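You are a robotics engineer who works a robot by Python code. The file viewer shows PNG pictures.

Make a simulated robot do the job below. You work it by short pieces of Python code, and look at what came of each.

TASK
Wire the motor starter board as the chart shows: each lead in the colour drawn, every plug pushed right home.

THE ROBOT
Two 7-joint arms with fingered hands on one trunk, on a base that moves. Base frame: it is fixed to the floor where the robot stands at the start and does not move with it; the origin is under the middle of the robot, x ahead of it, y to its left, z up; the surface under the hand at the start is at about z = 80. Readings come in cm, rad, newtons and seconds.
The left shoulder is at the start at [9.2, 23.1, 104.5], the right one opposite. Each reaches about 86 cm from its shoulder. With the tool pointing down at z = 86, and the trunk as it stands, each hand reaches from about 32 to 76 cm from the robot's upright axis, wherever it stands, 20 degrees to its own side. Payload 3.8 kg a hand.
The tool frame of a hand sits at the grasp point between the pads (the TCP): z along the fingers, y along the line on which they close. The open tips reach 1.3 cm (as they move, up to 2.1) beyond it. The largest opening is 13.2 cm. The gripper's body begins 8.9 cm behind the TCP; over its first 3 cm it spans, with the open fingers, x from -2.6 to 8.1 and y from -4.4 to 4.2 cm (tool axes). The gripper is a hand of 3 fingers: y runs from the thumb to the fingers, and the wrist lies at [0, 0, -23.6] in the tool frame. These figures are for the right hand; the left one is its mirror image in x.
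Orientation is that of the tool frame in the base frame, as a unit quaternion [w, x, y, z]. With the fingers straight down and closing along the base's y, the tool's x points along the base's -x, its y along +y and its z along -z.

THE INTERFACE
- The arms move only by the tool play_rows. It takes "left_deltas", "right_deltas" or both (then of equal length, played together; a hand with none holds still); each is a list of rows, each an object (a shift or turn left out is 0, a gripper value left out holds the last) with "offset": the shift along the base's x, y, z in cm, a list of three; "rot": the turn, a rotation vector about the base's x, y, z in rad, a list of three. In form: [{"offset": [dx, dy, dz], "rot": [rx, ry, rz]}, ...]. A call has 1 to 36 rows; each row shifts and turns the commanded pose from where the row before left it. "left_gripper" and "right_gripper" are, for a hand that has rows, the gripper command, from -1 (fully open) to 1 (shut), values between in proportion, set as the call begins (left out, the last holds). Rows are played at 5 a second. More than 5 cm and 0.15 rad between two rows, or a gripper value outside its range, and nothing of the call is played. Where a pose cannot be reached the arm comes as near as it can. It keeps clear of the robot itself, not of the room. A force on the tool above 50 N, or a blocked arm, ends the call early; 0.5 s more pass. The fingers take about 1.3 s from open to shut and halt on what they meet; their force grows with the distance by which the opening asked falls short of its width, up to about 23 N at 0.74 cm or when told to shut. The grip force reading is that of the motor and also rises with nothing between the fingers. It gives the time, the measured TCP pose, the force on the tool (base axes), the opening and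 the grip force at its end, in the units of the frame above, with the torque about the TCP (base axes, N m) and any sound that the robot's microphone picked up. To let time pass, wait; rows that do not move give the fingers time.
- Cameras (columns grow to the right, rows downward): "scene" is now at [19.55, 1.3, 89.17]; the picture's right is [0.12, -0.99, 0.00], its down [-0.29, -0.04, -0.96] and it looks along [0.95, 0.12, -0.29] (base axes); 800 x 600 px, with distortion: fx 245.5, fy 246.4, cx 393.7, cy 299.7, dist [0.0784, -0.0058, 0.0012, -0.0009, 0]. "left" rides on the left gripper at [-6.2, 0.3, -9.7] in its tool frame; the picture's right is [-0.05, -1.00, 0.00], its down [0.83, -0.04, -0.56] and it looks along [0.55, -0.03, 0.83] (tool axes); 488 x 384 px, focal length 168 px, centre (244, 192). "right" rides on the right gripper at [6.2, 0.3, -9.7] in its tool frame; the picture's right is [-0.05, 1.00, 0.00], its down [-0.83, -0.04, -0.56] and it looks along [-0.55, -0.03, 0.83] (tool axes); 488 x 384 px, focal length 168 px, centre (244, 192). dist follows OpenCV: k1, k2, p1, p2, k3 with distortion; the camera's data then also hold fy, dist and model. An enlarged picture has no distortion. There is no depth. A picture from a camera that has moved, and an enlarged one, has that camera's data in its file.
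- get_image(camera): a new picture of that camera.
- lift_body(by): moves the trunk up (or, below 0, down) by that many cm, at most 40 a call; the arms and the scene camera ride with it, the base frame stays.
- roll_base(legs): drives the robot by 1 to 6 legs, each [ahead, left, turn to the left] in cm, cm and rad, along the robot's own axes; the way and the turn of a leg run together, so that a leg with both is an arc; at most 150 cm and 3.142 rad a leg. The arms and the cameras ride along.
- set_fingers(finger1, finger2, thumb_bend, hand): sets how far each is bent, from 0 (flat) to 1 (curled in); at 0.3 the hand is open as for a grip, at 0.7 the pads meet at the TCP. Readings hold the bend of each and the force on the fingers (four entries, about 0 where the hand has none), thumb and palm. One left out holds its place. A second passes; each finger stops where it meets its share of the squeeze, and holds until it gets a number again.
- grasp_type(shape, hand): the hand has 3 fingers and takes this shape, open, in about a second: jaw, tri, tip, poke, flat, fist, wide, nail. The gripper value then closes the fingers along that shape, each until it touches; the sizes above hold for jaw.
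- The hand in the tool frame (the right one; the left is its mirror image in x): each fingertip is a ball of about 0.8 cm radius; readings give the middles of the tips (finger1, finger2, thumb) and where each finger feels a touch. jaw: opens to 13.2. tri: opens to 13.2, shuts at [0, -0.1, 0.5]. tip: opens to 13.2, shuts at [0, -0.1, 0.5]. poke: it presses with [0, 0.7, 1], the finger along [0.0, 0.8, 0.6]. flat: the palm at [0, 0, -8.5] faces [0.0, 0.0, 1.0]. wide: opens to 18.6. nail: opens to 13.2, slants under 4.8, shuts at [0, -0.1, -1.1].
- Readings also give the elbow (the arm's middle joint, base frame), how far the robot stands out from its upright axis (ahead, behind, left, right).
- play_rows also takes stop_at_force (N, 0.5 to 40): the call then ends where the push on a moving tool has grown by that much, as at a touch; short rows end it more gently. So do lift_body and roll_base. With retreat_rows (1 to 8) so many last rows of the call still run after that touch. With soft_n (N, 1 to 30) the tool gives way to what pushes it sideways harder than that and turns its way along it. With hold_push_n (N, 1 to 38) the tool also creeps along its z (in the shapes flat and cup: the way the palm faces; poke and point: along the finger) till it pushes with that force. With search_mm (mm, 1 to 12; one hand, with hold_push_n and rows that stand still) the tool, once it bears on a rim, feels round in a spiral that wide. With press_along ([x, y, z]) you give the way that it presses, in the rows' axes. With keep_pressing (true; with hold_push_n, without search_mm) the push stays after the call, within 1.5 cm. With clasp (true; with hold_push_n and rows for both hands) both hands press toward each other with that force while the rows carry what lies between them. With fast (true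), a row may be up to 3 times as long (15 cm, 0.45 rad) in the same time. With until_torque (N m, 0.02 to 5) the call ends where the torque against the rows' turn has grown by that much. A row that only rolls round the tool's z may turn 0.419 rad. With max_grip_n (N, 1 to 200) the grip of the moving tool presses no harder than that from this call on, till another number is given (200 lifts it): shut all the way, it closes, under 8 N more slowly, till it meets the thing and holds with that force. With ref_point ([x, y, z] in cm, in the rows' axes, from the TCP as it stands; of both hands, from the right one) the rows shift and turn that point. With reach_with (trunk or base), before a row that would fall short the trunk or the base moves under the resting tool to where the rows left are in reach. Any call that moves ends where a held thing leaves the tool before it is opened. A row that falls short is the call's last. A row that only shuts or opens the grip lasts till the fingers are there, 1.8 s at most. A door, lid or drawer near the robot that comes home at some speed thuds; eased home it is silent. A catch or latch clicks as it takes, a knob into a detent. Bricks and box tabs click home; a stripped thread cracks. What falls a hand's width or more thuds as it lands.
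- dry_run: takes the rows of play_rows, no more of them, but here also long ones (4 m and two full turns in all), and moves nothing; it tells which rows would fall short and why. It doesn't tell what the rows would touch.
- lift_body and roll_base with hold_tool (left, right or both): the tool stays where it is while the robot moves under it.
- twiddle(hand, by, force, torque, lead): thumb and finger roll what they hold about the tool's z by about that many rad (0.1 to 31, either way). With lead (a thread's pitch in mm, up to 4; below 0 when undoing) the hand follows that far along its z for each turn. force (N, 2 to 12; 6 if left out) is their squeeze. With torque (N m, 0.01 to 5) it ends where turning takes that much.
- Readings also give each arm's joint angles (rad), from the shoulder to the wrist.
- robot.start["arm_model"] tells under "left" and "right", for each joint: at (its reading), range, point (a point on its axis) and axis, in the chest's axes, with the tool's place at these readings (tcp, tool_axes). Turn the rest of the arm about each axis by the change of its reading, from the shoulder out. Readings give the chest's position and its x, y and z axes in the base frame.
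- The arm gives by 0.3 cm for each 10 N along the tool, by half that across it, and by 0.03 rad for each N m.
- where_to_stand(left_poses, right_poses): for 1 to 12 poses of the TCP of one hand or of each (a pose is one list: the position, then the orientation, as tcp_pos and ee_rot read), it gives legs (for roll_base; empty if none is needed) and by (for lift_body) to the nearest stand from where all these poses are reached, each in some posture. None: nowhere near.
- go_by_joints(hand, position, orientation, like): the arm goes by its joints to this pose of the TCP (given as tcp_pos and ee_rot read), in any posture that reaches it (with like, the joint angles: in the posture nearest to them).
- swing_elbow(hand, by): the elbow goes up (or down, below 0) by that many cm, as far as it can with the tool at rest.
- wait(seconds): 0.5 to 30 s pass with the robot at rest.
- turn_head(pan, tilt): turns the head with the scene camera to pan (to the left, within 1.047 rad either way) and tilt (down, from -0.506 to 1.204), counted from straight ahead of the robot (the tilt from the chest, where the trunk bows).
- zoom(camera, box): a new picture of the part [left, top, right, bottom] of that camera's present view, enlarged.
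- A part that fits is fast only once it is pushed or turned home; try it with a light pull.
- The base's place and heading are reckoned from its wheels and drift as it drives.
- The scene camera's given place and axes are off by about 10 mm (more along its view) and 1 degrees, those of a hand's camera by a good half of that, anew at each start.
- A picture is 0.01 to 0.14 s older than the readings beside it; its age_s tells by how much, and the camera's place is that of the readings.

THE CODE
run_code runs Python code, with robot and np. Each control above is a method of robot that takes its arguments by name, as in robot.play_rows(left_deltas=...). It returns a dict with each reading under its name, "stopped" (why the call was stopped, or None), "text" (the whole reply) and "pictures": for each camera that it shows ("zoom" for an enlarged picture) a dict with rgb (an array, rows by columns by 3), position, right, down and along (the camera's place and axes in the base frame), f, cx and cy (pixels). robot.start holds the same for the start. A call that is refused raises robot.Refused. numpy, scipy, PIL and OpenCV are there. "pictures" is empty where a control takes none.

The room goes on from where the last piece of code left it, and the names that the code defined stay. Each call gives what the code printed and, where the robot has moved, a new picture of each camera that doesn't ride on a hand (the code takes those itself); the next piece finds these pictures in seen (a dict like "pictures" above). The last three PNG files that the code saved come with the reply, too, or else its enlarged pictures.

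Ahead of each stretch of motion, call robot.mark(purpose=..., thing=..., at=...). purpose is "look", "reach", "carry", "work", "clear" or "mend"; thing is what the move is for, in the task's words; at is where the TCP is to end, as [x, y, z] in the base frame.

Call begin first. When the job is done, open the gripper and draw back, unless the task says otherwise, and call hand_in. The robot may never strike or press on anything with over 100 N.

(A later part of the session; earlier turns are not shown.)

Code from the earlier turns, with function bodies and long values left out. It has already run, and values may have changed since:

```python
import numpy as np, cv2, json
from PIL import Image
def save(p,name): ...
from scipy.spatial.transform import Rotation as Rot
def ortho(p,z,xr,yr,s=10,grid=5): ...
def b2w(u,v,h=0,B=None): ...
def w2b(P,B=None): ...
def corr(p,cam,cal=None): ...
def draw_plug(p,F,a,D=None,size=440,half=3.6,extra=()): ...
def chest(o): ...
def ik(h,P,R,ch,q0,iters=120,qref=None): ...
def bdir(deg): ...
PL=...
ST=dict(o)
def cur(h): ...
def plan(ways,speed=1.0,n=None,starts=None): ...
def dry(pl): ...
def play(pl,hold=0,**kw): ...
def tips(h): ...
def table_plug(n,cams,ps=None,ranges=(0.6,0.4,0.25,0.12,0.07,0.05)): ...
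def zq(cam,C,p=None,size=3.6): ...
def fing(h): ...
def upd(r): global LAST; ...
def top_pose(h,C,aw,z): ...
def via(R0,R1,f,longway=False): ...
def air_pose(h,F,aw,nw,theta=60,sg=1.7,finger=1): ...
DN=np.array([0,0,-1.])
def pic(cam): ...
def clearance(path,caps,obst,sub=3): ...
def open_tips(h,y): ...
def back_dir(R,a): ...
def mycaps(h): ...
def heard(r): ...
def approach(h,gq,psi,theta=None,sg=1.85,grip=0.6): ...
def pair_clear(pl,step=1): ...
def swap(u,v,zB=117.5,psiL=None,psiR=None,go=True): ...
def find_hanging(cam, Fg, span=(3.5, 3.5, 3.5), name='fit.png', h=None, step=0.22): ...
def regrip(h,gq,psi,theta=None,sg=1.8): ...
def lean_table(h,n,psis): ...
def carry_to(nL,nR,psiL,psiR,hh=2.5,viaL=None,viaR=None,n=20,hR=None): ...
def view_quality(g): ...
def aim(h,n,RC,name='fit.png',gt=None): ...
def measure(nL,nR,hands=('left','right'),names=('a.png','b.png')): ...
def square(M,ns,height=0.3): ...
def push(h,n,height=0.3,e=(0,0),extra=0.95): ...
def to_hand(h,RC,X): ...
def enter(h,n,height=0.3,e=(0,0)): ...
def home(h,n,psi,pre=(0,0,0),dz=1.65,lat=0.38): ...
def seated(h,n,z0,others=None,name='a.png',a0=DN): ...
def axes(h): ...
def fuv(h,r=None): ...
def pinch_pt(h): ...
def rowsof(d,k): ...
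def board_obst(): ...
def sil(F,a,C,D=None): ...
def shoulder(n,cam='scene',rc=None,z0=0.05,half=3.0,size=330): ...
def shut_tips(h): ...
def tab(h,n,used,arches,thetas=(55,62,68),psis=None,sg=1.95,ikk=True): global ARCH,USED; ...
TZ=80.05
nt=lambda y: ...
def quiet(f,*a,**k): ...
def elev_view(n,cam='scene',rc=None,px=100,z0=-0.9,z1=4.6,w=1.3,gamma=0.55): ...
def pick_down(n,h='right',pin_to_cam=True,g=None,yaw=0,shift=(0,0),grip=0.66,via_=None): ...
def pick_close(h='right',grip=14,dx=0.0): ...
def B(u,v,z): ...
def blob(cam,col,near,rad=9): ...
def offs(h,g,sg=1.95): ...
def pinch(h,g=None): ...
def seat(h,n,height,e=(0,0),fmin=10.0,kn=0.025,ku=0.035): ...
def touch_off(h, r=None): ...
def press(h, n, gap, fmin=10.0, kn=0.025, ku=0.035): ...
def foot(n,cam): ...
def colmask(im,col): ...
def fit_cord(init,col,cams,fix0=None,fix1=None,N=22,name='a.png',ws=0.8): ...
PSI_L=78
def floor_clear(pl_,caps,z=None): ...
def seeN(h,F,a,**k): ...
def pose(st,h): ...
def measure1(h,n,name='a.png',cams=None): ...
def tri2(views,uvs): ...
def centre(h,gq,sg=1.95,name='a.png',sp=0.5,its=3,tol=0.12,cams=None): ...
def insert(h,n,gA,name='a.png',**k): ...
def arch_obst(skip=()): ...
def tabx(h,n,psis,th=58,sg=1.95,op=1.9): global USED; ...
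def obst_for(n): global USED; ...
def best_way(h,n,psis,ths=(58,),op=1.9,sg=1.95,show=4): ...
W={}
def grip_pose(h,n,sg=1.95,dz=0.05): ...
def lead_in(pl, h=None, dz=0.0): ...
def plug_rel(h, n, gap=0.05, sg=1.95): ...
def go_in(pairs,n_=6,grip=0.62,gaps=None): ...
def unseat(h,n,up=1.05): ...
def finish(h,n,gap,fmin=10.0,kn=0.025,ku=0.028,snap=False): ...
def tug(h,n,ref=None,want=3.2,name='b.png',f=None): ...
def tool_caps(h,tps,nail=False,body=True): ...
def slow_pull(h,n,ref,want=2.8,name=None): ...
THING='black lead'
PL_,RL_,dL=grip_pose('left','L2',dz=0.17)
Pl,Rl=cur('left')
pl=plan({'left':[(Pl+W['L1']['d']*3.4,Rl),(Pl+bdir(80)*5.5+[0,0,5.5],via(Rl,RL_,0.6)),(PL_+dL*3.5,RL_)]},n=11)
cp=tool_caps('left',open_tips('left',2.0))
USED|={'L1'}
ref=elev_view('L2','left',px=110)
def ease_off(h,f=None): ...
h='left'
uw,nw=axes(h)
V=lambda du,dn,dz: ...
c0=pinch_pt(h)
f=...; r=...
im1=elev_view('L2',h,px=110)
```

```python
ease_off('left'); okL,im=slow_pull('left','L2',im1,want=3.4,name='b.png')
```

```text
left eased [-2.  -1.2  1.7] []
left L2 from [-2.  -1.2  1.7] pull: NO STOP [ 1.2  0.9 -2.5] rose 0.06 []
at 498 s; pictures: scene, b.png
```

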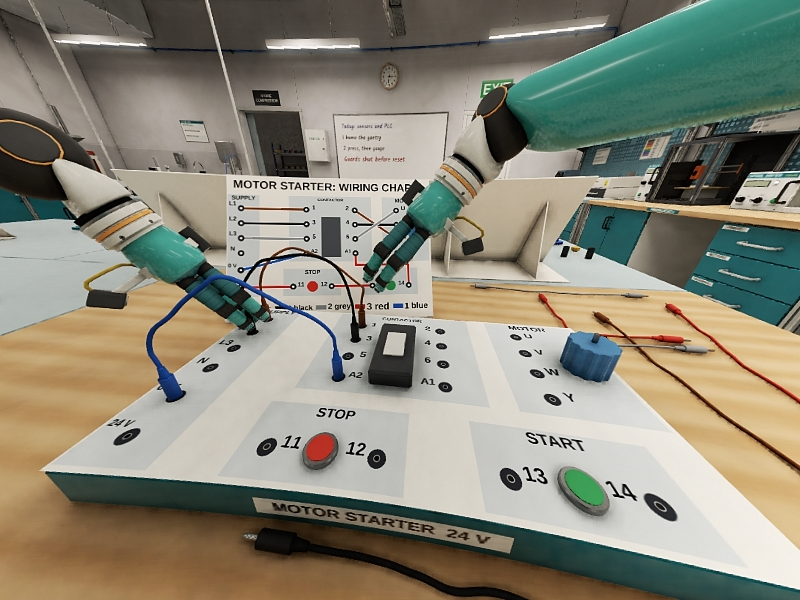

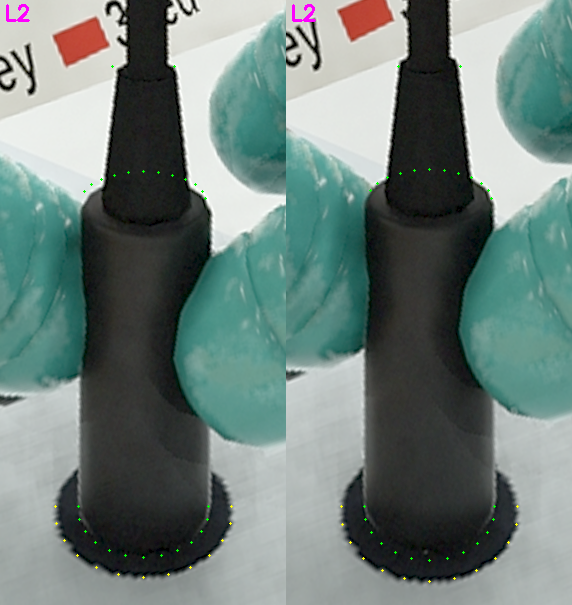

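```python
h='left'; f=fuv(h)
robot.mark(purpose='work',thing='black lead: press the plug in L2 home',at=[float(x) for x in cur(h)[0]-[0,0,0.1]])
r=upd(robot.play_rows(left_deltas=rowsof(V(0.08,0.2,1.2),4)+[{}]*2)); pic(h); f=fuv(h); print(f.round(1),heard(r),round(touch_off(h),2))
im2=elev_view('L2',h,px=110)
def release(pairs,up=3.6,grip=0.62,far=None,n_=6):
    # take most of the push off, then open and draw back
    rows={}
    for h in pairs:
        uw,nw=axes(h); f=FL.get(h,np.zeros(3)); df=max(f[2]-2.5,0); rows[h+'_deltas']=rowsof(nw*(-0.012*df)+[0,0,df/17.5],2)
    r=upd(robot.play_rows(**rows)); print([fuv(h).round(1) for h in pairs]); [pic(h) for h in pairs]
    ways={}
    for h,n in pairs.items():
        P,R=cur(h); ways[h]=[(P+W[n]['d']*1.2+[0,0,0.2],R),(P+W[n]['d']*up,R)]+((far or {}).get(h) or [])
    pl=plan(ways,n=n_); t=dry(pl); assert 'every row' in t,t
    robot.mark(purpose='clear',thing=THING,at=[float(x) for x in list(ways.values())[0][-1][0]])
    r=play(lead_in(pl),**{h+'_gripper':grip for h in pairs}); print(heard(r)); return r
FL={'left':f}; release({'left':'L2'})
Image.fromarray(np.hstack([im2,elev_view('L2','left',px=110),elev_view('L1','left',px=110),elev_view('0V','left',px=110)])).save('b.png')
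Image.fromarray(np.hstack([elev_view(n,px=110) for n in ('0V','A2','3','1','L2','L1')])).save('c.png')
```

```text
[ 1.2 -0.1  8.7] [] -0.16
[array([1.6, 0.3, 4.9])]
left at [63.99 61.04 89.02] off [-0.13  0.02 -0.62] ang 0.3 F [-0.5, -0.5, -0.4] q [ 1.    1.42 -1.05  1.74 -1.28  0.83  1.31]
[]
at 502 s; pictures: scene, b.png, c.png
```

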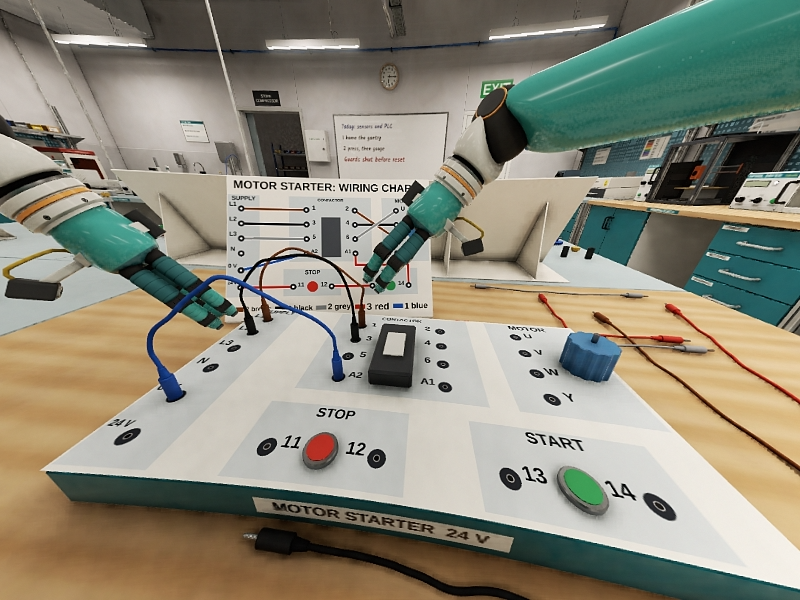

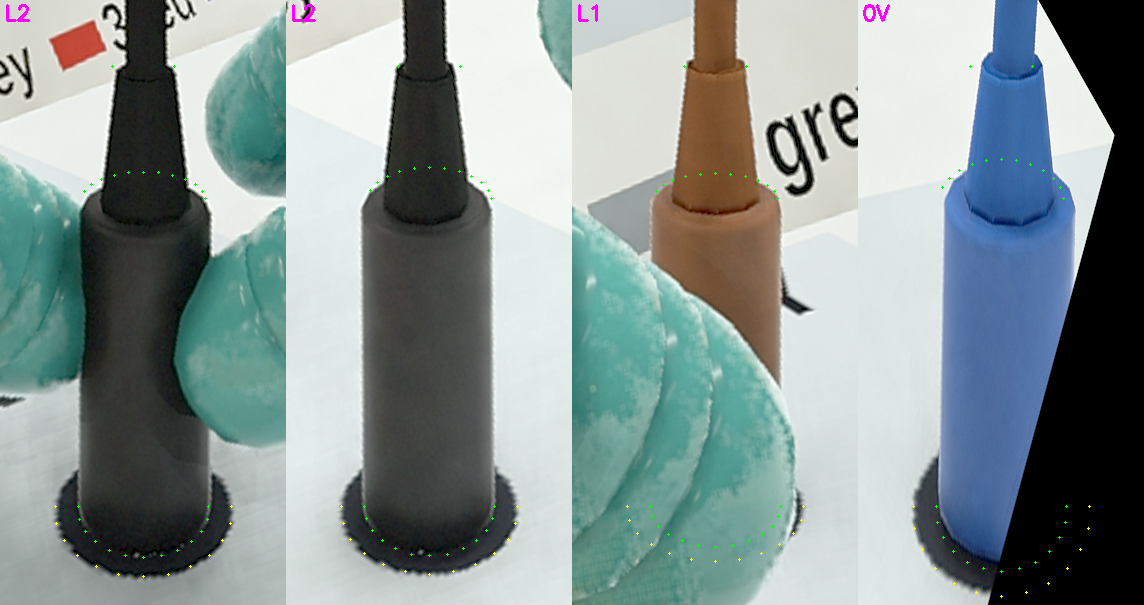

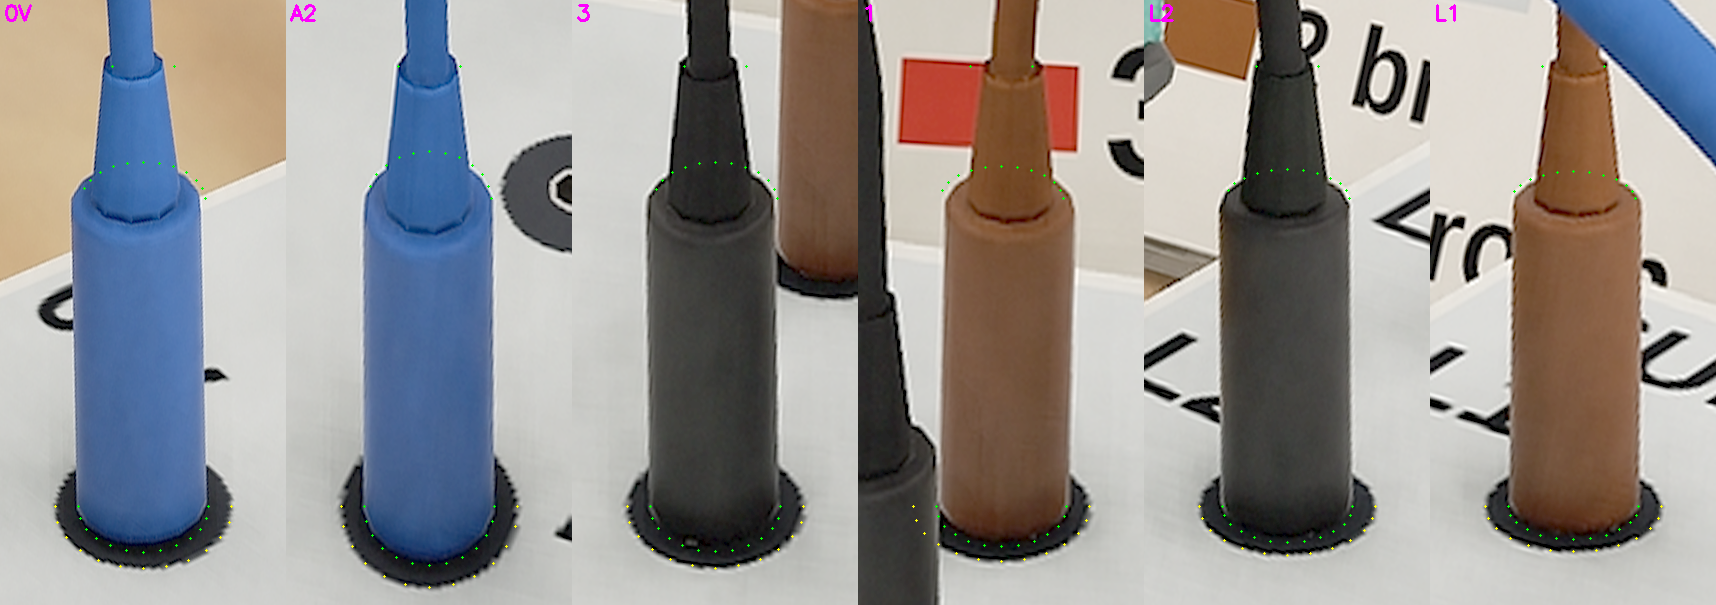

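```python
THING='grey lead'
for n in ('grey1','red2'):
    g=table_plug(n,['scene'],ranges=(0.8,0.6,0.4,0.25,0.12,0.07,0.05)); print(w2b(g['F']-1.4*g['a']),g['a']@bdir(90),g['a']@bdir(180))
Cg,ag=PL['grey1']; P0,R0=cur('right')
for back in (0,2,3.3,5,7):
    P,R=top_pose('right',np.array(Cg)+bdir(0)[:2]*back,ag,TZ+1.0)
    pl=plan({'right':[(b2w(5,20,14),via(R0,R,0.4)),(P+[0,0,7],R),(P,R)]},n=14); print(back,dry(pl)[:260])
P,R=top_pose('right',np.array(Cg)+bdir(0)[:2]*3.3,ag,TZ+1.0); q=Rot.from_matrix(R).as_quat()
print(robot.where_to_stand(right_poses=[[*map(float,P+[0,0,dz]),float(q[3]),*map(float,q[:3])] for dz in (0,7)])['text'])
Z=zq('scene',b2w(-22,30,-4.5),size=12); Image.fromarray(np.asarray(Z['rgb']).astype(np.uint8)).save('a.png')
```

```text
grey1 F [ 62.95 -14.71  80.44] a [-0.175 -0.985  0.003] [70] 0.29
[-26.73776617  28.37491662  -4.06546609] -0.9998275500697386 0.018368863035357848
red2 F [ 65.82 -14.4   80.33] a [-0.216 -0.976  0.006] [71] 0.27
[-25.885437   31.1914335  -4.1778968] -0.9997069875875164 -0.02356914448564049
0 right hand would fall short: row 10, 11, 12, 13, 14 (row 10: joint 7 at its end (1 is at the shoulder); short by 0.6 cm and 0.0 rad; the last pose is in reach with the trunk moved by -15.0 cm; with reach_with the robot looks for a place from which the rows are
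2 right hand would fall short: row 11, 12, 13, 14 (row 11: joint 7 at its end (1 is at the shoulder); short by 2.4 cm and 0.035 rad; the last pose is in reach with the trunk moved by -10.0 cm; with reach_with the robot looks for a place from which the rows are i
3.3 right hand would fall short: row 11, 12, 13, 14 (row 11: joint 7 at its end (1 is at the shoulder); short by 0.9 cm and 0.017 rad; another posture of the arm reaches the last pose; with reach_with the robot looks for a place from which the rows are in reach)
5 right hand would fall short: row 12, 13, 14 (row 12: joint 7 at its end (1 is at the shoulder); short by 1.7 cm and 0.017 rad; another posture of the arm reaches the last pose; with reach_with the robot looks for a place from which the rows are in reach)
7 right hand would fall short: row 14 (row 14: joint 7 at its end (1 is at the shoulder); short by 0.3 cm and 0.0 rad; another posture of the arm reaches the last pose; with reach_with the robot looks for a place from which the rows are in reach)
legs: [[7.5, 0.0, 0.0]]
by: -10.0
at 502 s; pictures: scene, fit.png, a.png
```

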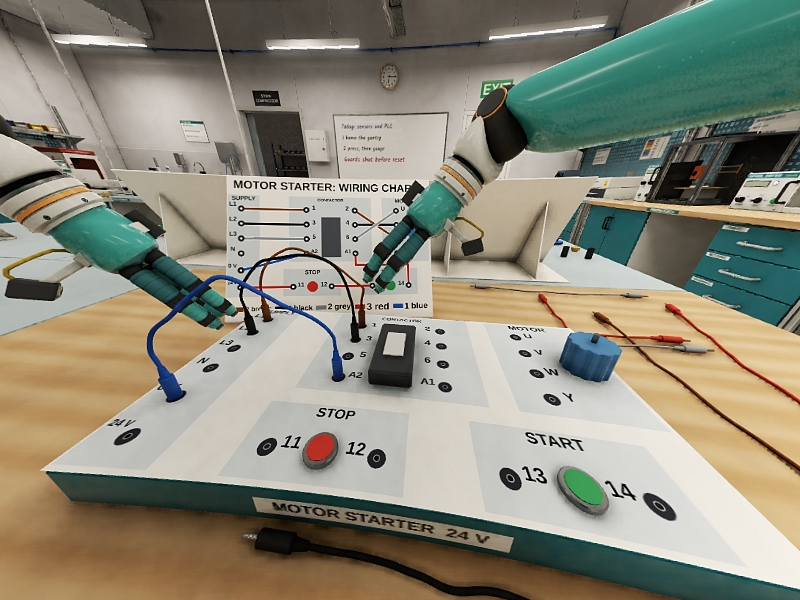

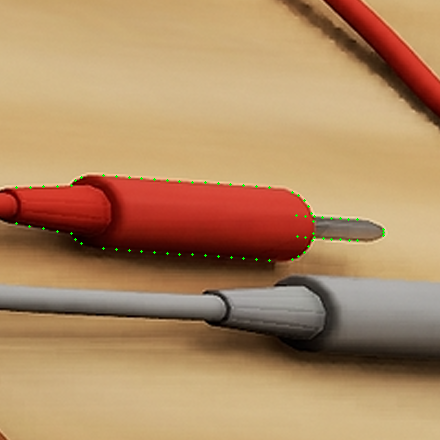

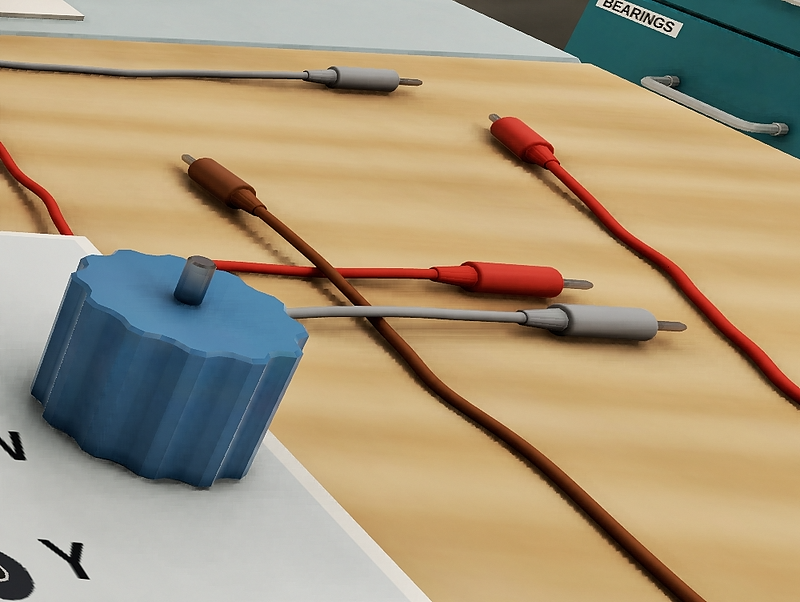

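```python
print(ST['right_joint angles'], robot.start['arm_model']['right'] if False else [j['range'] for j in (robot.start['arm_model']['right']['joints'] if 'joints' in robot.start['arm_model']['right'] else [])])
Cr=np.array(PL['red2'][0]); Cg=np.array(PL['grey1'][0]); gap=np.r_[(Cg+Cr)/2+bdir(-90)[:2]*0.2,0]
def yawed(deg): return Rot.from_rotvec([0,0,-np.radians(deg)]).apply(np.r_[ag,0])
for yaw in (10,20,30,40):
  for half in (3.3,5.0):
    _,R=top_pose('right',Cg,yawed(yaw),0); P=gap+R[:,1]*half; P[2]=TZ+1.25
    pl=plan({'right':[(b2w(5,18,14),via(R0,R,0.4)),(P+[0,0,5],R),(P,R)]},n=14); q,e,m,_=ik('right',P+[0,0,5],R,chest(ST),ST['right_joint angles'],100)
    print(yaw,half,w2b(P).round(1),dry(pl)[:150],round(e,2),round(m,2),np.round(q,2))
```

```text
[1.531, 0.473, -1.236, 0.958, 2.046, -1.141, -2.271] []
10 3.3 [-26.   26.5  -3.2] right hand would fall short: row 12, 13 (row 12: joint 7 at its end (1 is at the shoulder); short by 0.5 cm and 0.0 rad; the last pose is in reach wit 1.09 0.03 [ 1.38  0.89 -1.22  0.61  1.58 -1.4  -2.97]
10 5.0 [-25.7  24.8  -3.2] every row is in reach 0.0 0.07 [ 1.35  0.94 -1.23  0.71  1.59 -1.41 -2.94]
20 3.3 [-25.4  26.7  -3.2] right hand would fall short: row 14 (row 14: joint 7 at its end (1 is at the shoulder); short by 1.3 cm and 0.0 rad; the last pose is in reach with th 0.0 0.11 [ 1.4   0.8  -1.21  0.45  1.57 -1.42 -2.89]
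20 5.0 [-24.9  25.1  -3.2] every row is in reach 0.0 0.26 [ 1.36  0.93 -1.24  0.72  1.6  -1.4  -2.74]
30 3.3 [-24.9  26.9  -3.2] right hand would fall short: row 14 (row 14: the arm is stretched; short by 1.4 cm and 0.0 rad; the last pose is in reach with the trunk moved by -10. 0.0 0.29 [ 1.41  0.79 -1.21  0.43  1.57 -1.42 -2.71]
30 5.0 [-24.1  25.4  -3.2] every row is in reach 0.0 0.44 [ 1.37  0.91 -1.25  0.71  1.6  -1.4  -2.56]
40 3.3 [-24.4  27.2  -3.2] right hand would fall short: row 13, 14 (row 13: the arm is stretched; short by 0.9 cm and 0.0 rad; the last pose is in reach with the trunk moved by  0.0 0.35 [ 1.42  0.76 -1.22  0.38  1.57 -1.42 -2.56]
40 5.0 [-23.4  25.9  -3.2] every row is in reach 0.0 0.61 [ 1.39  0.89 -1.26  0.68  1.6  -1.4  -2.39]
at 502 s; pictures: scene
```

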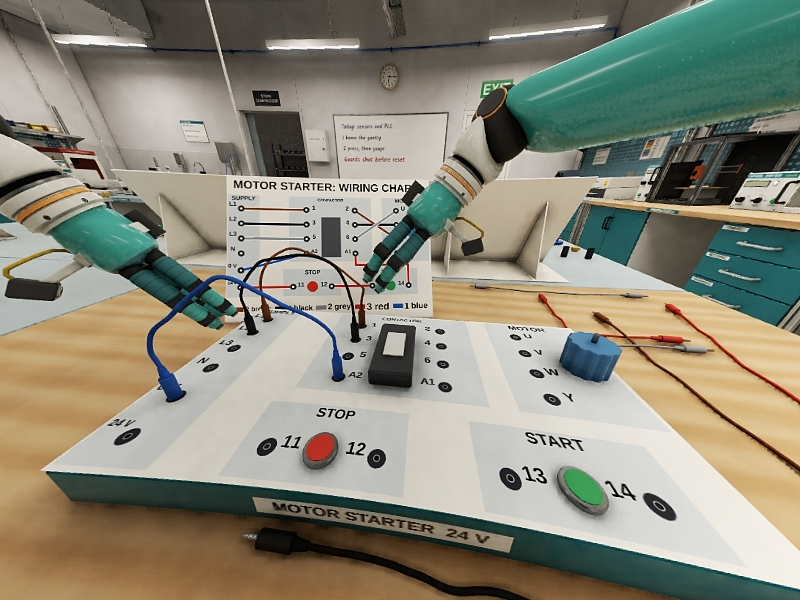

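```python
import inspect
p=pic('scene'); save(p,'a.png'); print({k:(w2b(np.r_[v[0],TZ]).round(1),np.round(v[1],2)) for k,v in PL.items()})
print('Cg',Cg,'ag',ag,'gap',gap)
Z=zq('scene',np.r_[PL['grey1'][0],TZ],size=14); save(Z,'b.png')
print(ST['head pan'] if 'head pan' in ST else [k for k in ST])
save(pic('right'),'c.png')
```

```text
{'brown2': (array([-40.3,  42.3,  -4.4]), array([ 0.93, -0.38])), 'black2': (array([-35. ,   1.1,  -4.4]), array([-0.98,  0.17])), 'red3': (array([-26.9,  10. ,  -4.4]), array([-0.92,  0.39])), 'brown1': (array([-18.9,   2.4,  -4.4]), array([-0.98,  0.2 ])), 'blue': (array([-13.8,  -0.6,  -4.4]), array([-0.98,  0.18])), 'red1': (array([-8.9, 11.4, -4.4]), array([-0.97,  0.24])), 'grey1': (array([-26.7,  28.4,  -4.4]), array([-0.17, -0.98])), 'red2': (array([-25.9,  31.2,  -4.4]), array([-0.22, -0.98])), 'grey2R': (array([-32.8,  50.6,  -4.4]), array([-0.2 , -0.98])), 'grey2L': (array([ 2. , 51.8, -4.4]), array([0.2 , 0.98])), 'black1R': (array([-5.9, -4.9, -4.4]), array([-0.21, -0.98])), 'black1L': (array([28.2, -3.7, -4.4]), array([0.2 , 0.98])), 'red1n': (array([-8.2, 11.7, -4.4]), array([-0.98,  0.2 ])), 'brown2n': (array([-40.7,   7.9,  -4.4]), array([-0.98,  0.19])), 'floor': (array([  3.7, -37.4,  -4.4]), array([ 0.89, -0.25])), 'black1': (array([-6.5, -5.1, -4.4]), array([-0.21, -0.98]))}
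Cg [ 63.19399162 -13.3301845 ] ag [-0.17453306 -0.98464753] gap [ 64.61944347 -13.37947219   0.        ]
['stopped', 'text', 'clock', 'left_tcp_pos', 'left_ee_rot', 'left_ft_force', 'left_mean force', 'left_torque', 'left_gripper_width', 'left_finger_force', 'left_shape', 'left_bend', 'left_finger forces', 'left_fingertips', 'left_joint angles', 'left_elbow', 'right_tcp_pos', 'right_ee_rot', 'right_ft_force', 'right_mean force', 'right_torque', 'right_gripper_width', 'right_finger_force', 'right_shape', 'right_bend', 'right_finger forces', 'right_fingertips', 'right_joint angles', 'right_elbow', "right joints allow a turn about the tool's z of", 'trunk travel left (down, up)', 'robot x, y, heading', 'stands out', 'chest position', 'chest axes', 'head pan, tilt', 'pictures', 'right_touch', 'stopped in row 10 (right hand)', 'stopped in row 5 (right hand)', "left joints allow a turn about the tool's z of", 'heard', 'stopped in row 36 (right hand)', 'cut short', 'left_touch', 'stopped in row 6 (left hand)', 'stopped in row 11 (right hand)', 'stopped in row 6 (right hand)', 'stopped in row 8 (right hand)', 'stopped in row 8 (left hand)', 'stopped in row 3 (left hand)', 'stopped in row 7 (left hand)']
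at 502 s; pictures: a.png, b.png, c.png
```

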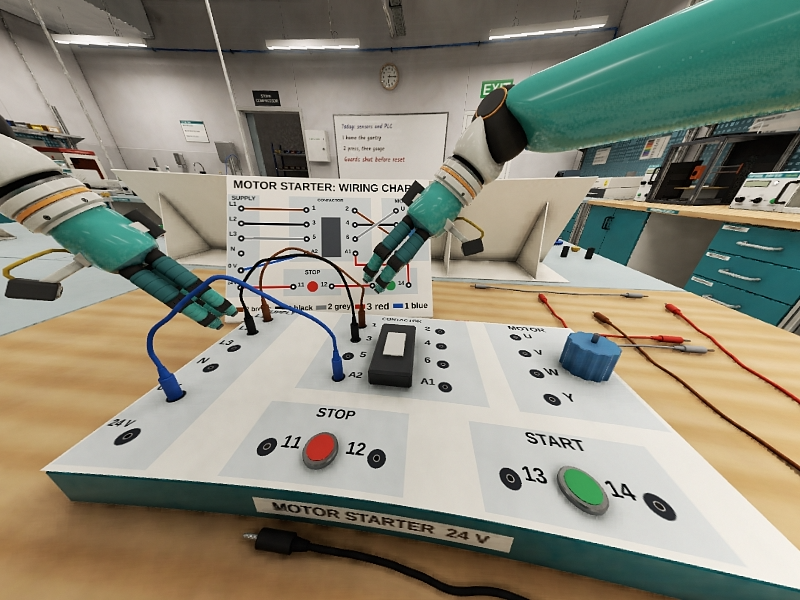

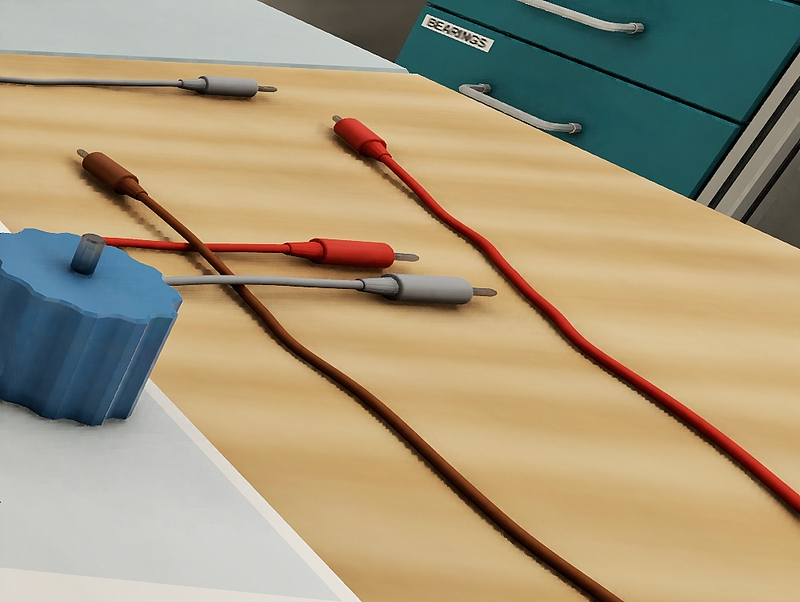

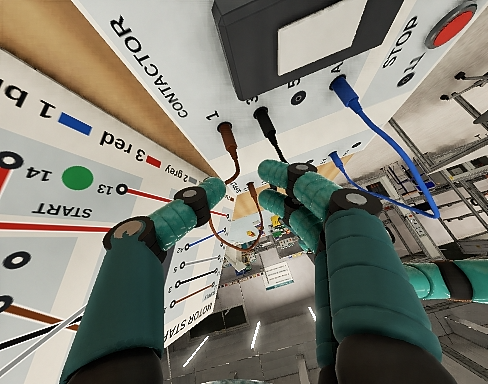

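```python
TH=55; THING='grey lead'
yaw=25
Pg,Rg=top_pose('right',Cg,yawed(yaw),0); Ph=np.r_[gap[:2]+Rg[:2,1]*5,TZ+6.0]
P0,R0=cur('right'); Pl0,Rl0=cur('left')
Ps,Rs=air_pose('left',B(18,7,96.3),DN,bdir(PSI_L),theta=TH,sg=1.95); Ps=Ps+back_dir(Rs,DN)*8+[0,0,3]
print(w2b(P0),w2b(Pl0),w2b(Ps),w2b(Ph))
pl=plan({'right':[(B(14,19,99),via(R0,Rg,0.15)),(B(-8,21,96),via(R0,Rg,0.7)),(Ph,Rg)],'left':[(Pl0+[0,0,8]+bdir(70)*2,Rl0),(B(45,13,105),via(Rl0,Rs,0.6)),(Ps,Rs)]})
print(len(pl['right'][0]),dry(pl),pair_clear(pl))
for h in pl: print(h,clearance(pl[h],mycaps(h),board_obst()),clearance(pl[h],mycaps(h),arch_obst()))
```

```text
[24.15399142 21.06982289  8.82712438] [46.49825744 14.89560763  4.59627835] [23.85145256  2.09100445 17.32785632] [-24.48210633  25.21358547   1.55112063]
17 every row is in reach (17.5, 0)
right (3.66, {'row': np.float64(0.0), 'cap': 10, 'ob': 38}) (2.52, {'row': np.float64(0.0), 'cap': 5, 'ob': 6})
left (1.22, {'row': np.float64(0.0), 'cap': 5, 'ob': 35}) (1.34, {'row': np.float64(0.0), 'cap': 5, 'ob': 8})
at 502 s; pictures: scene
```

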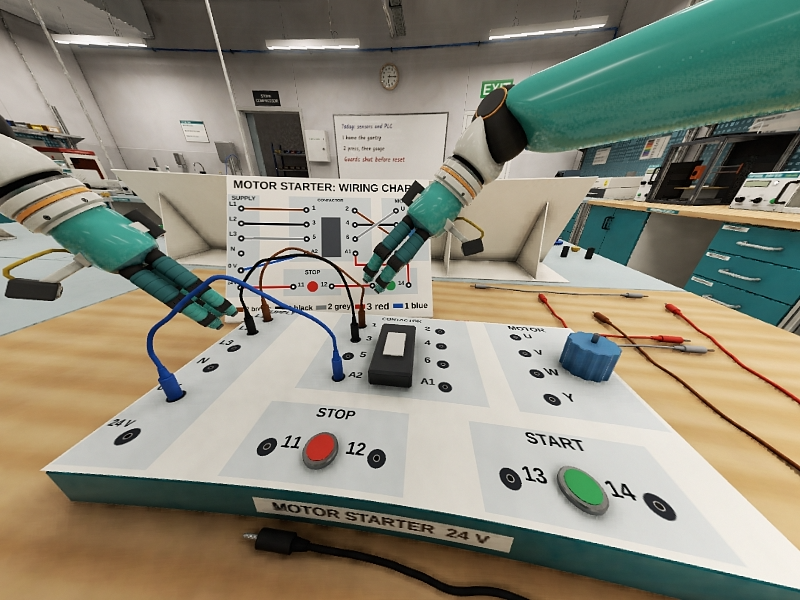

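```python
robot.mark(purpose='reach',thing='grey lead: its plug on the bench',at=[float(x) for x in Ph])
r=play(pl,right_gripper=-0.25,left_gripper=0.6)
r=upd(robot.grasp_type(shape='nail',hand='right')); print(r['right_fingertips'])
g=table_plug('grey1',['right','scene'],ranges=(0.8,0.6,0.4,0.25,0.12,0.07,0.05)); 
g2=table_plug('red2',['right','scene'],ranges=(0.8,0.6,0.4,0.25,0.12,0.07,0.05))
p=pic('right'); save(p,'a.png'); pc=corr(p,'right')
Image.fromarray(ortho(pc,TZ+0.3,(52,76),(-26,10),s=25,grid=5)).save('b.png')
print({k:(w2b(np.r_[PL[k][0],TZ]).round(1),np.round(PL[k][0],2),np.round(PL[k][1],2)) for k in ('grey1','red2')})
```

```text
right at [ 60.26 -10.32  85.95] off [-0.27  0.19 -0.1 ] ang 0.53 F [1.0, 0.1, 0.3] q [ 1.42  0.94 -1.43  0.74  1.74 -1.34 -2.65]
left at [ 47.03  41.36 101.85] off [-0.11 -0.02  0.02] ang 0.56 F [-0.7, -0.2, 0.4] q [ 1.39  1.26 -1.04  2.37 -1.65  1.    2.26]
[[1.19, 7.48, 0.66], [-1.22, 7.35, 0.65], [0.03, -7.37, 0.52]]
grey1 F [ 62.98 -14.78  80.4 ] a [-0.173 -0.985  0.001] [60, 70] 0.57
red2 F [ 65.77 -14.34  80.36] a [-0.211 -0.977  0.003] [55, 71] 0.36
{'grey1': (array([-26.8,  28.4,  -4.4]), array([ 63.23, -13.4 ]), array([-0.17, -0.98])), 'red2': (array([-25.8,  31.1,  -4.4]), array([ 66.07, -12.97]), array([-0.21, -0.98]))}
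at 507 s; pictures: scene, fit.png, a.png, b.png
```

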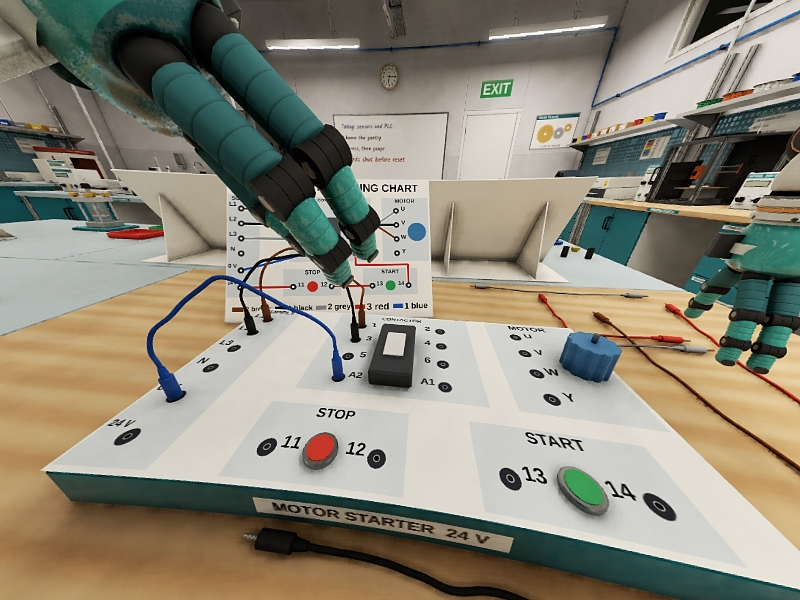

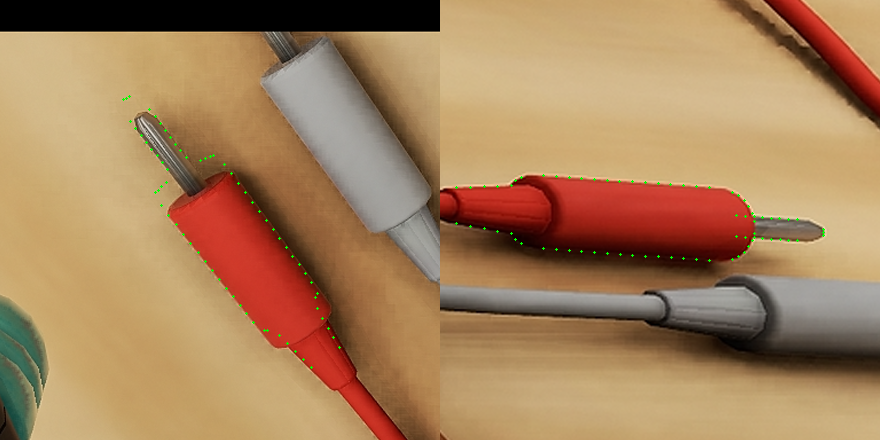

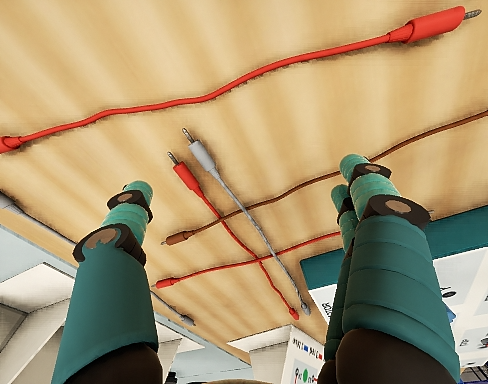

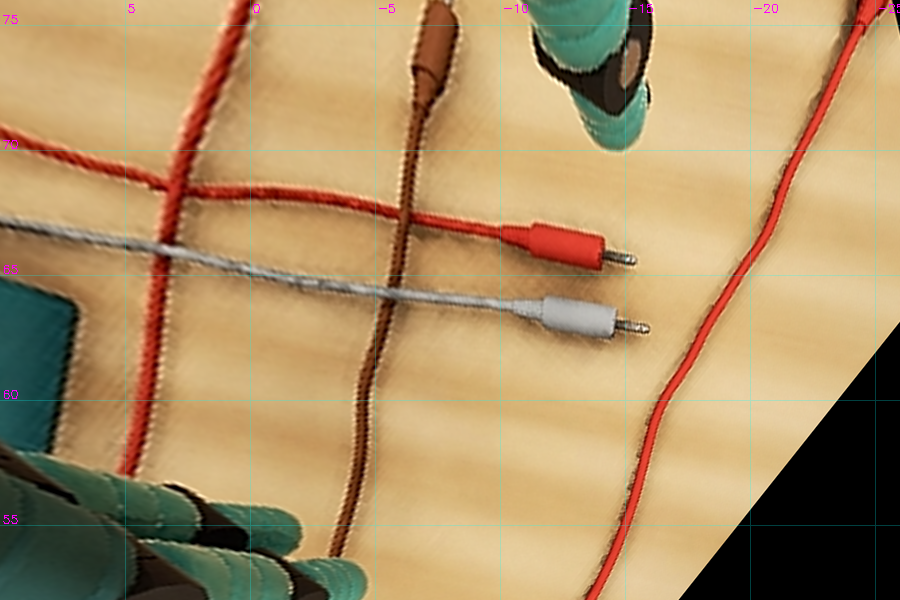

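```python
cg,cr=PL['grey1'][0],PL['red2'][0]; ag=PL['grey1'][1]; nrm=np.array([-ag[1],ag[0]]); nrm=nrm if nrm[0]>0 else -nrm
gapP=np.r_[cg+nrm*((cr-cg)@nrm)/2-ag*0.25,0]; print(gapP)
P0,R0=cur('right'); Rg=top_pose('right',cg,yawed(27),0)[1]
P1=np.r_[gapP[:2]+Rg[:2,1]*5.0,TZ+3.0]
r=play(plan({'right':[(P1,Rg)]},n=4),hold=2,right_gripper=-0.25); print(r['right_fingertips'],(tips('right')-[0,0,TZ]).round(2))
p=pic('right'); save(p,'a.png')
g=table_plug('grey1',['right'],ranges=(0.5,0.3,0.2,0.12,0.07,0.05)); g2=table_plug('red2',['right'],ranges=(0.5,0.3,0.2,0.12,0.07,0.05))
Z=zq('right',np.r_[gapP[:2],TZ+1.2],p,size=5); Image.fromarray(draw_plug(Z,g['F'],g['a'],size=600,half=4.5,extra=tips('right'))).save('b.png')
print(PL['grey1'],PL['red2'])
```

```text
[ 64.61275667 -13.38712371   0.        ]
right at [ 60.4  -10.43  83.04] off [-0.22 -0.05 -0.01] ang 0.12 F [0.03, -0.15, -0.03] q [ 1.38  0.89 -1.42  0.67  1.73 -1.3  -2.64]
[[1.22, 4.78, 0.44], [-1.21, 4.75, 0.57], [-0.01, -4.94, 0.41]] [[ 55.85  -8.53   2.56]
 [ 57.34  -6.6    2.43]
 [ 64.35 -13.4    2.57]]
grey1 F [ 62.72 -14.44  80.79] a [-0.201 -0.978  0.054] [69] 0.27
red2 F [ 65.79 -14.04  80.71] a [-0.095 -0.995  0.001] [32] 1.13
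(array([ 63.00243489, -13.06574919]), array([-0.20059958, -0.97816664])) (array([ 65.92621802, -12.64814547]), array([-0.09486259, -0.99549018]))
at 508 s; pictures: scene, a.png, fit.png, b.png
```

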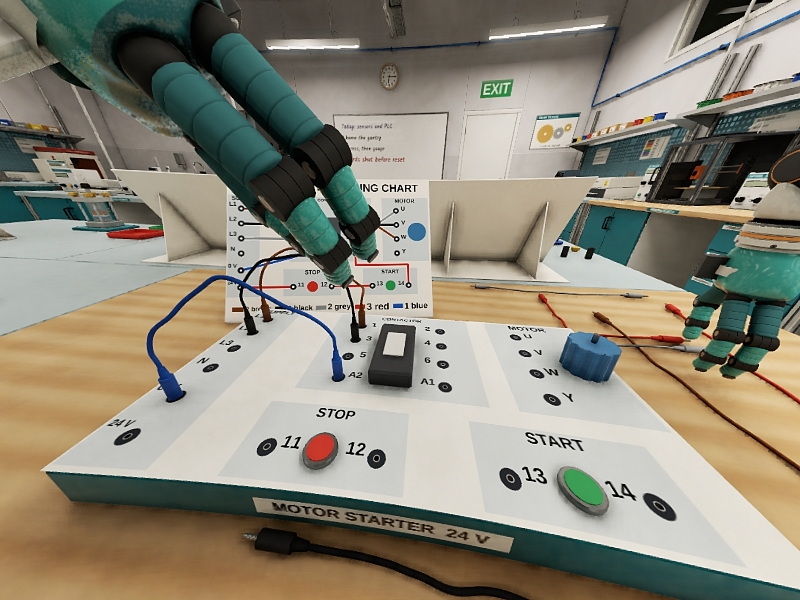

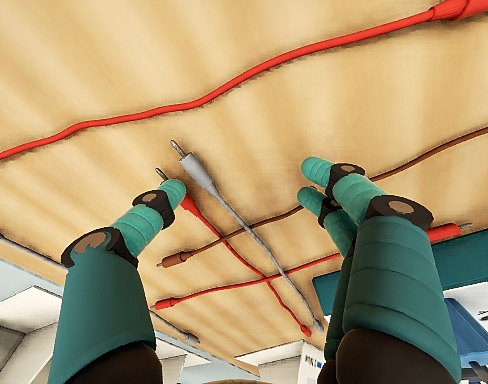

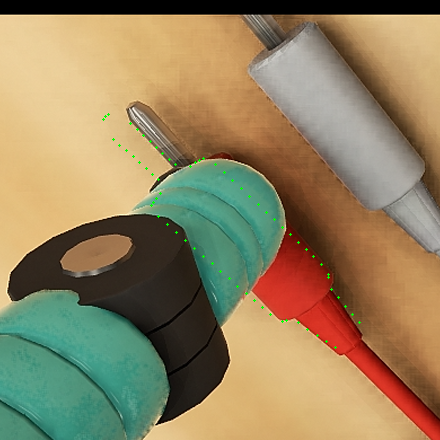

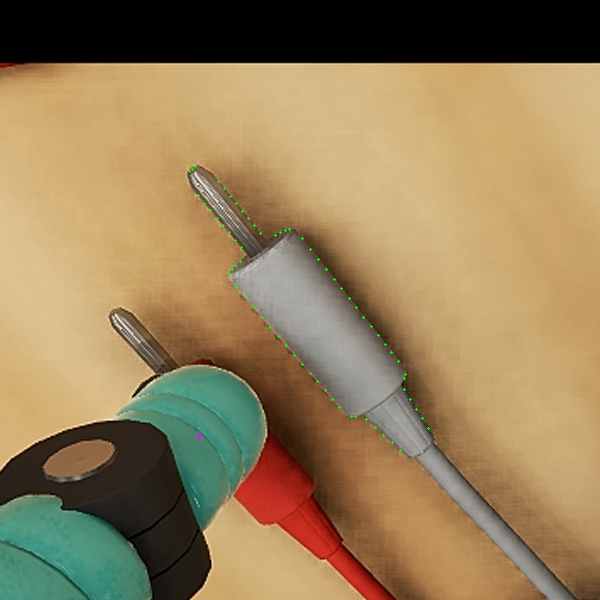

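```python
PL['red2']=(np.array([65.9,-12.7]),np.array([-0.21,-0.977]))
r=upd(robot.play_rows(right_deltas=rowsof([0.08,0.55,-0.4],1)+rowsof([0,0,-1.2],4),stop_at_force=2.5)); pic('right'); print(r['stopped'],r['right_ft_force'],(tips('right')-[0,0,TZ]).round(2)); fing('right')
save(pic('right'),'a.png')
ok=tips('right')[2,2]-TZ<1.25
if ok:
    robot.mark(purpose='work',thing='grey lead: draw its plug clear of the red one',at=[float(x) for x in cur('right')[0]+[-2.9,0.4,0]])
    r=upd(robot.play_rows(right_deltas=[{'offset':[-2.9*f,0.4*f,0.0]} for f in (0.15,0.3,0.35,0.2)]+[{}],right_gripper=0.2)); pic('right'); print(r['stopped'],r['right_ft_force'],r['right_fingertips'],(tips('right')-[0,0,TZ]).round(2)); fing('right')
    p=pic('right'); save(p,'b.png'); Image.fromarray(ortho(corr(p,'right'),TZ+0.6,(50,72),(-24,6),s=25,grid=5)).save('c.png')
```

```text
stopped in row 4 (right hand): the force on the tool changed by as much as was asked; the commanded pose now lies on the row's line, as far along as the tool got [0.2, 0.2, 0.0] [[ 55.9   -7.91   2.06]
 [ 57.45  -5.99   2.01]
 [ 64.56 -12.88   2.12]]
right tips [[1.29, 4.96, 0.41], [-1.18, 4.88, 0.46], [0.03, -4.95, 0.35]] bend [0.45, 0.45, 0.45] forces [0.0, 0.0, 0.0, 0.0, 0.0, 0.0] touch None F [0.2, 0.2, 0.0] grip 0.0
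at 510 s; pictures: scene, a.png
```

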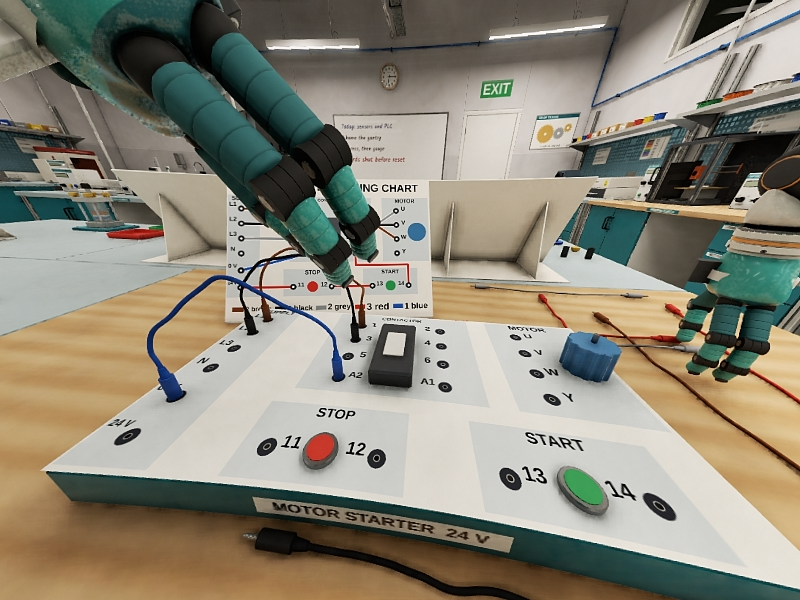

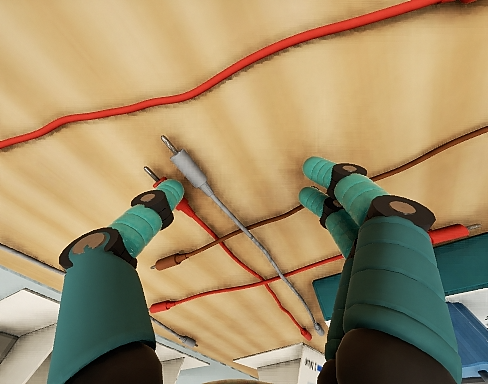

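```python
p=pic('right'); g=table_plug('grey1',['right'],ps={'right':p},ranges=(0.5,0.3,0.2,0.12,0.07,0.05))
T=tips('right'); Z=zq('right',np.r_[T[2,:2],TZ+1.0],p,size=5)
Image.fromarray(draw_plug(Z,g['F'],g['a'],size=700,half=4.5,extra=[T[2],np.r_[T[2,:2],TZ+0.6]])).save('a.png')
Z=zq('scene',np.r_[T[2,:2],TZ+1.0],size=5); save(Z,'b.png'); print(LAST['text'])
```

```text
grey1 F [ 62.7  -14.46  80.86] a [-0.196 -0.98   0.039] [69] 0.35
clock: 509.6
left_tcp_pos: [46.9, 41.64, 102.01]
left_ee_rot: [0.234, 0.844, -0.443, 0.19]
left_ft_force: [-0.1, -0.1, 0.0]
left_torque: [-0.01, 0.0, -0.02]
left_gripper_width: 2.65
left_finger_force: 0.0
left_shape: jaw
left_bend: [0.62, 0.62, 0.62]
left_finger forces: [0.0, 0.1, 0.1, 0.0, 0.1, 0.1]
left_fingertips: [[-1.3, 2.04, 0.54], [1.18, 2.28, 0.46], [-0.01, -2.25, 0.47]]
left_joint angles: [1.386, 1.258, -1.04, 2.37, -1.644, 0.995, 2.264]
left_elbow: [42.64, 84.96, 120.45]
right_tcp_pos: [60.54, -9.86, 82.34]
right_ee_rot: [0.0, -0.446, 0.895, 0.001]
right_ft_force: [0.2, 0.2, 0.0]
right_torque: [0.01, 0.02, 0.01]
right_gripper_width: 8.19
right_finger_force: 0.0
right_shape: nail
right_bend: [0.45, 0.45, 0.45]
right_finger forces: [0.0, 0.0, 0.0, 0.0, 0.0, 0.0]
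right_fingertips: [[1.29, 4.96, 0.41], [-1.18, 4.88, 0.46], [0.03, -4.95, 0.35]]
right_joint angles: [1.372, 0.881, -1.415, 0.677, 1.724, -1.288, -2.627]
right_elbow: [32.41, -3.39, 113.62]
right joints allow a turn about the tool's z of: [5.585, -0.349]
trunk travel left (down, up): [-47.4, 0.7]
robot x, y, heading: [10.17, 41.75, -0.189]
stands out: [66.9, 28.0, 54.6, 49.3]
chest position: [8.57, 42.05, 117.93]
chest axes: [[0.9701, -0.1846, -0.1574], [0.1869, 0.9824, -0.0001], [0.1546, -0.0294, 0.9875]]
head pan, tilt: [0.101, 0.45]
stopped in row 4 (right hand): the force on the tool changed by as much as was asked; the commanded pose now lies on the row's line, as far along as the tool got
at 510 s; pictures: fit.png, a.png, b.png
```

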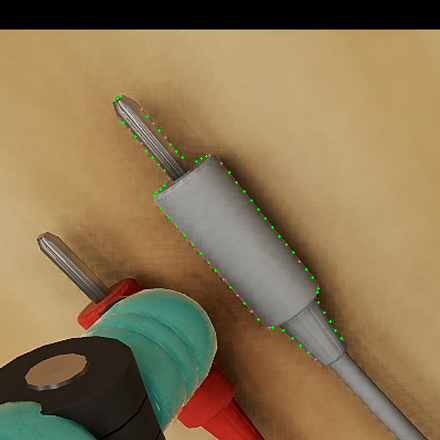

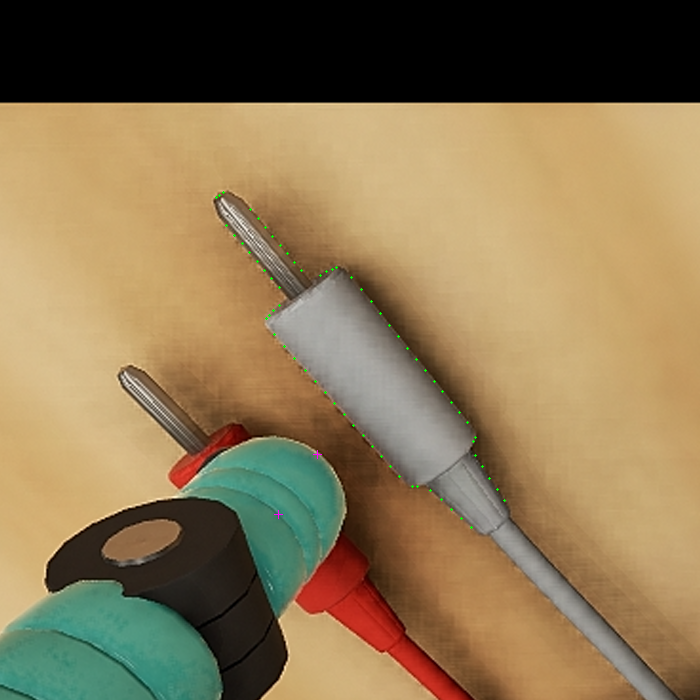

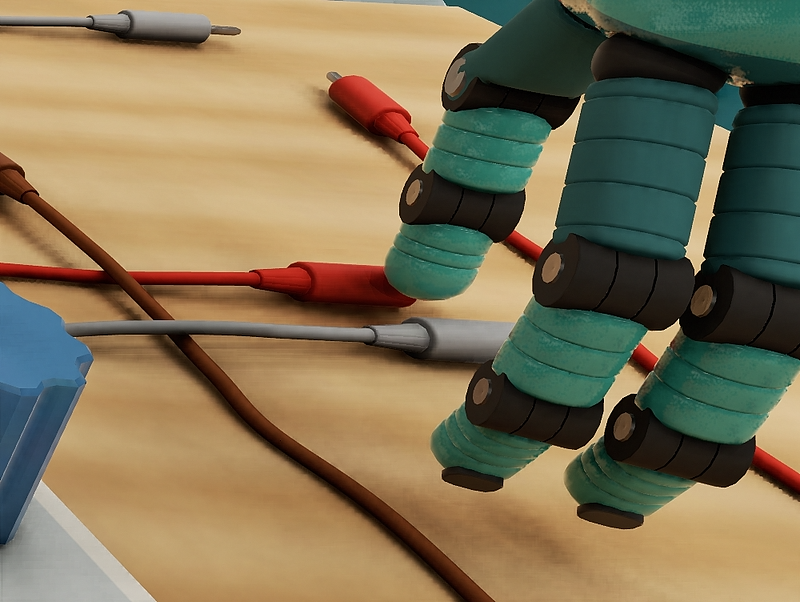

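```python
robot.mark(purpose='work',thing='grey lead: draw its plug clear of the red one',at=[float(x) for x in cur('right')[0]+[-3.3,0.6,-1.1]])
rows=[{'offset':o} for o in ([-0.3,0.1,-0.3],[-0.35,0.1,-0.3],[-0.5,0.1,-0.25],[-0.6,0.1,-0.2])]
r=upd(robot.play_rows(right_deltas=rows,stop_at_force=4)); pic('right'); print(r['stopped'],r['right_ft_force'],(tips('right')-[0,0,TZ]).round(2))
if not r['stopped']:
    r=upd(robot.play_rows(right_deltas=[{'offset':[-1.6*f,0.3*f,0.0]} for f in (0.3,0.4,0.3)]+[{}],right_gripper=0.15)); pic('right'); print(r['stopped'],r['right_ft_force'],r['right_fingertips'],(tips('right')-[0,0,TZ]).round(2))
fing('right')
p=pic('right'); save(p,'b.png'); Image.fromarray(ortho(corr(p,'right'),TZ+0.6,(50,72),(-24,6),s=25,grid=5)).save('c.png')
```

```text
stopped in row 4 (right hand): the force on the tool changed by as much as was asked; the commanded pose now lies on the row's line, as far along as the tool got [0.3, -0.9, -0.3] [[ 54.45  -7.68   0.97]
 [ 56.    -5.75   0.92]
 [ 63.13 -12.62   1.01]]
right tips [[1.29, 4.96, 0.41], [-1.18, 4.88, 0.46], [0.03, -4.95, 0.35]] bend [0.45, 0.45, 0.45] forces [0.0, 0.1, 0.1, 0.0, 0.0, 0.0] touch None F [0.3, -0.9, -0.3] grip 0.0
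at 511 s; pictures: scene, b.png, c.png
```

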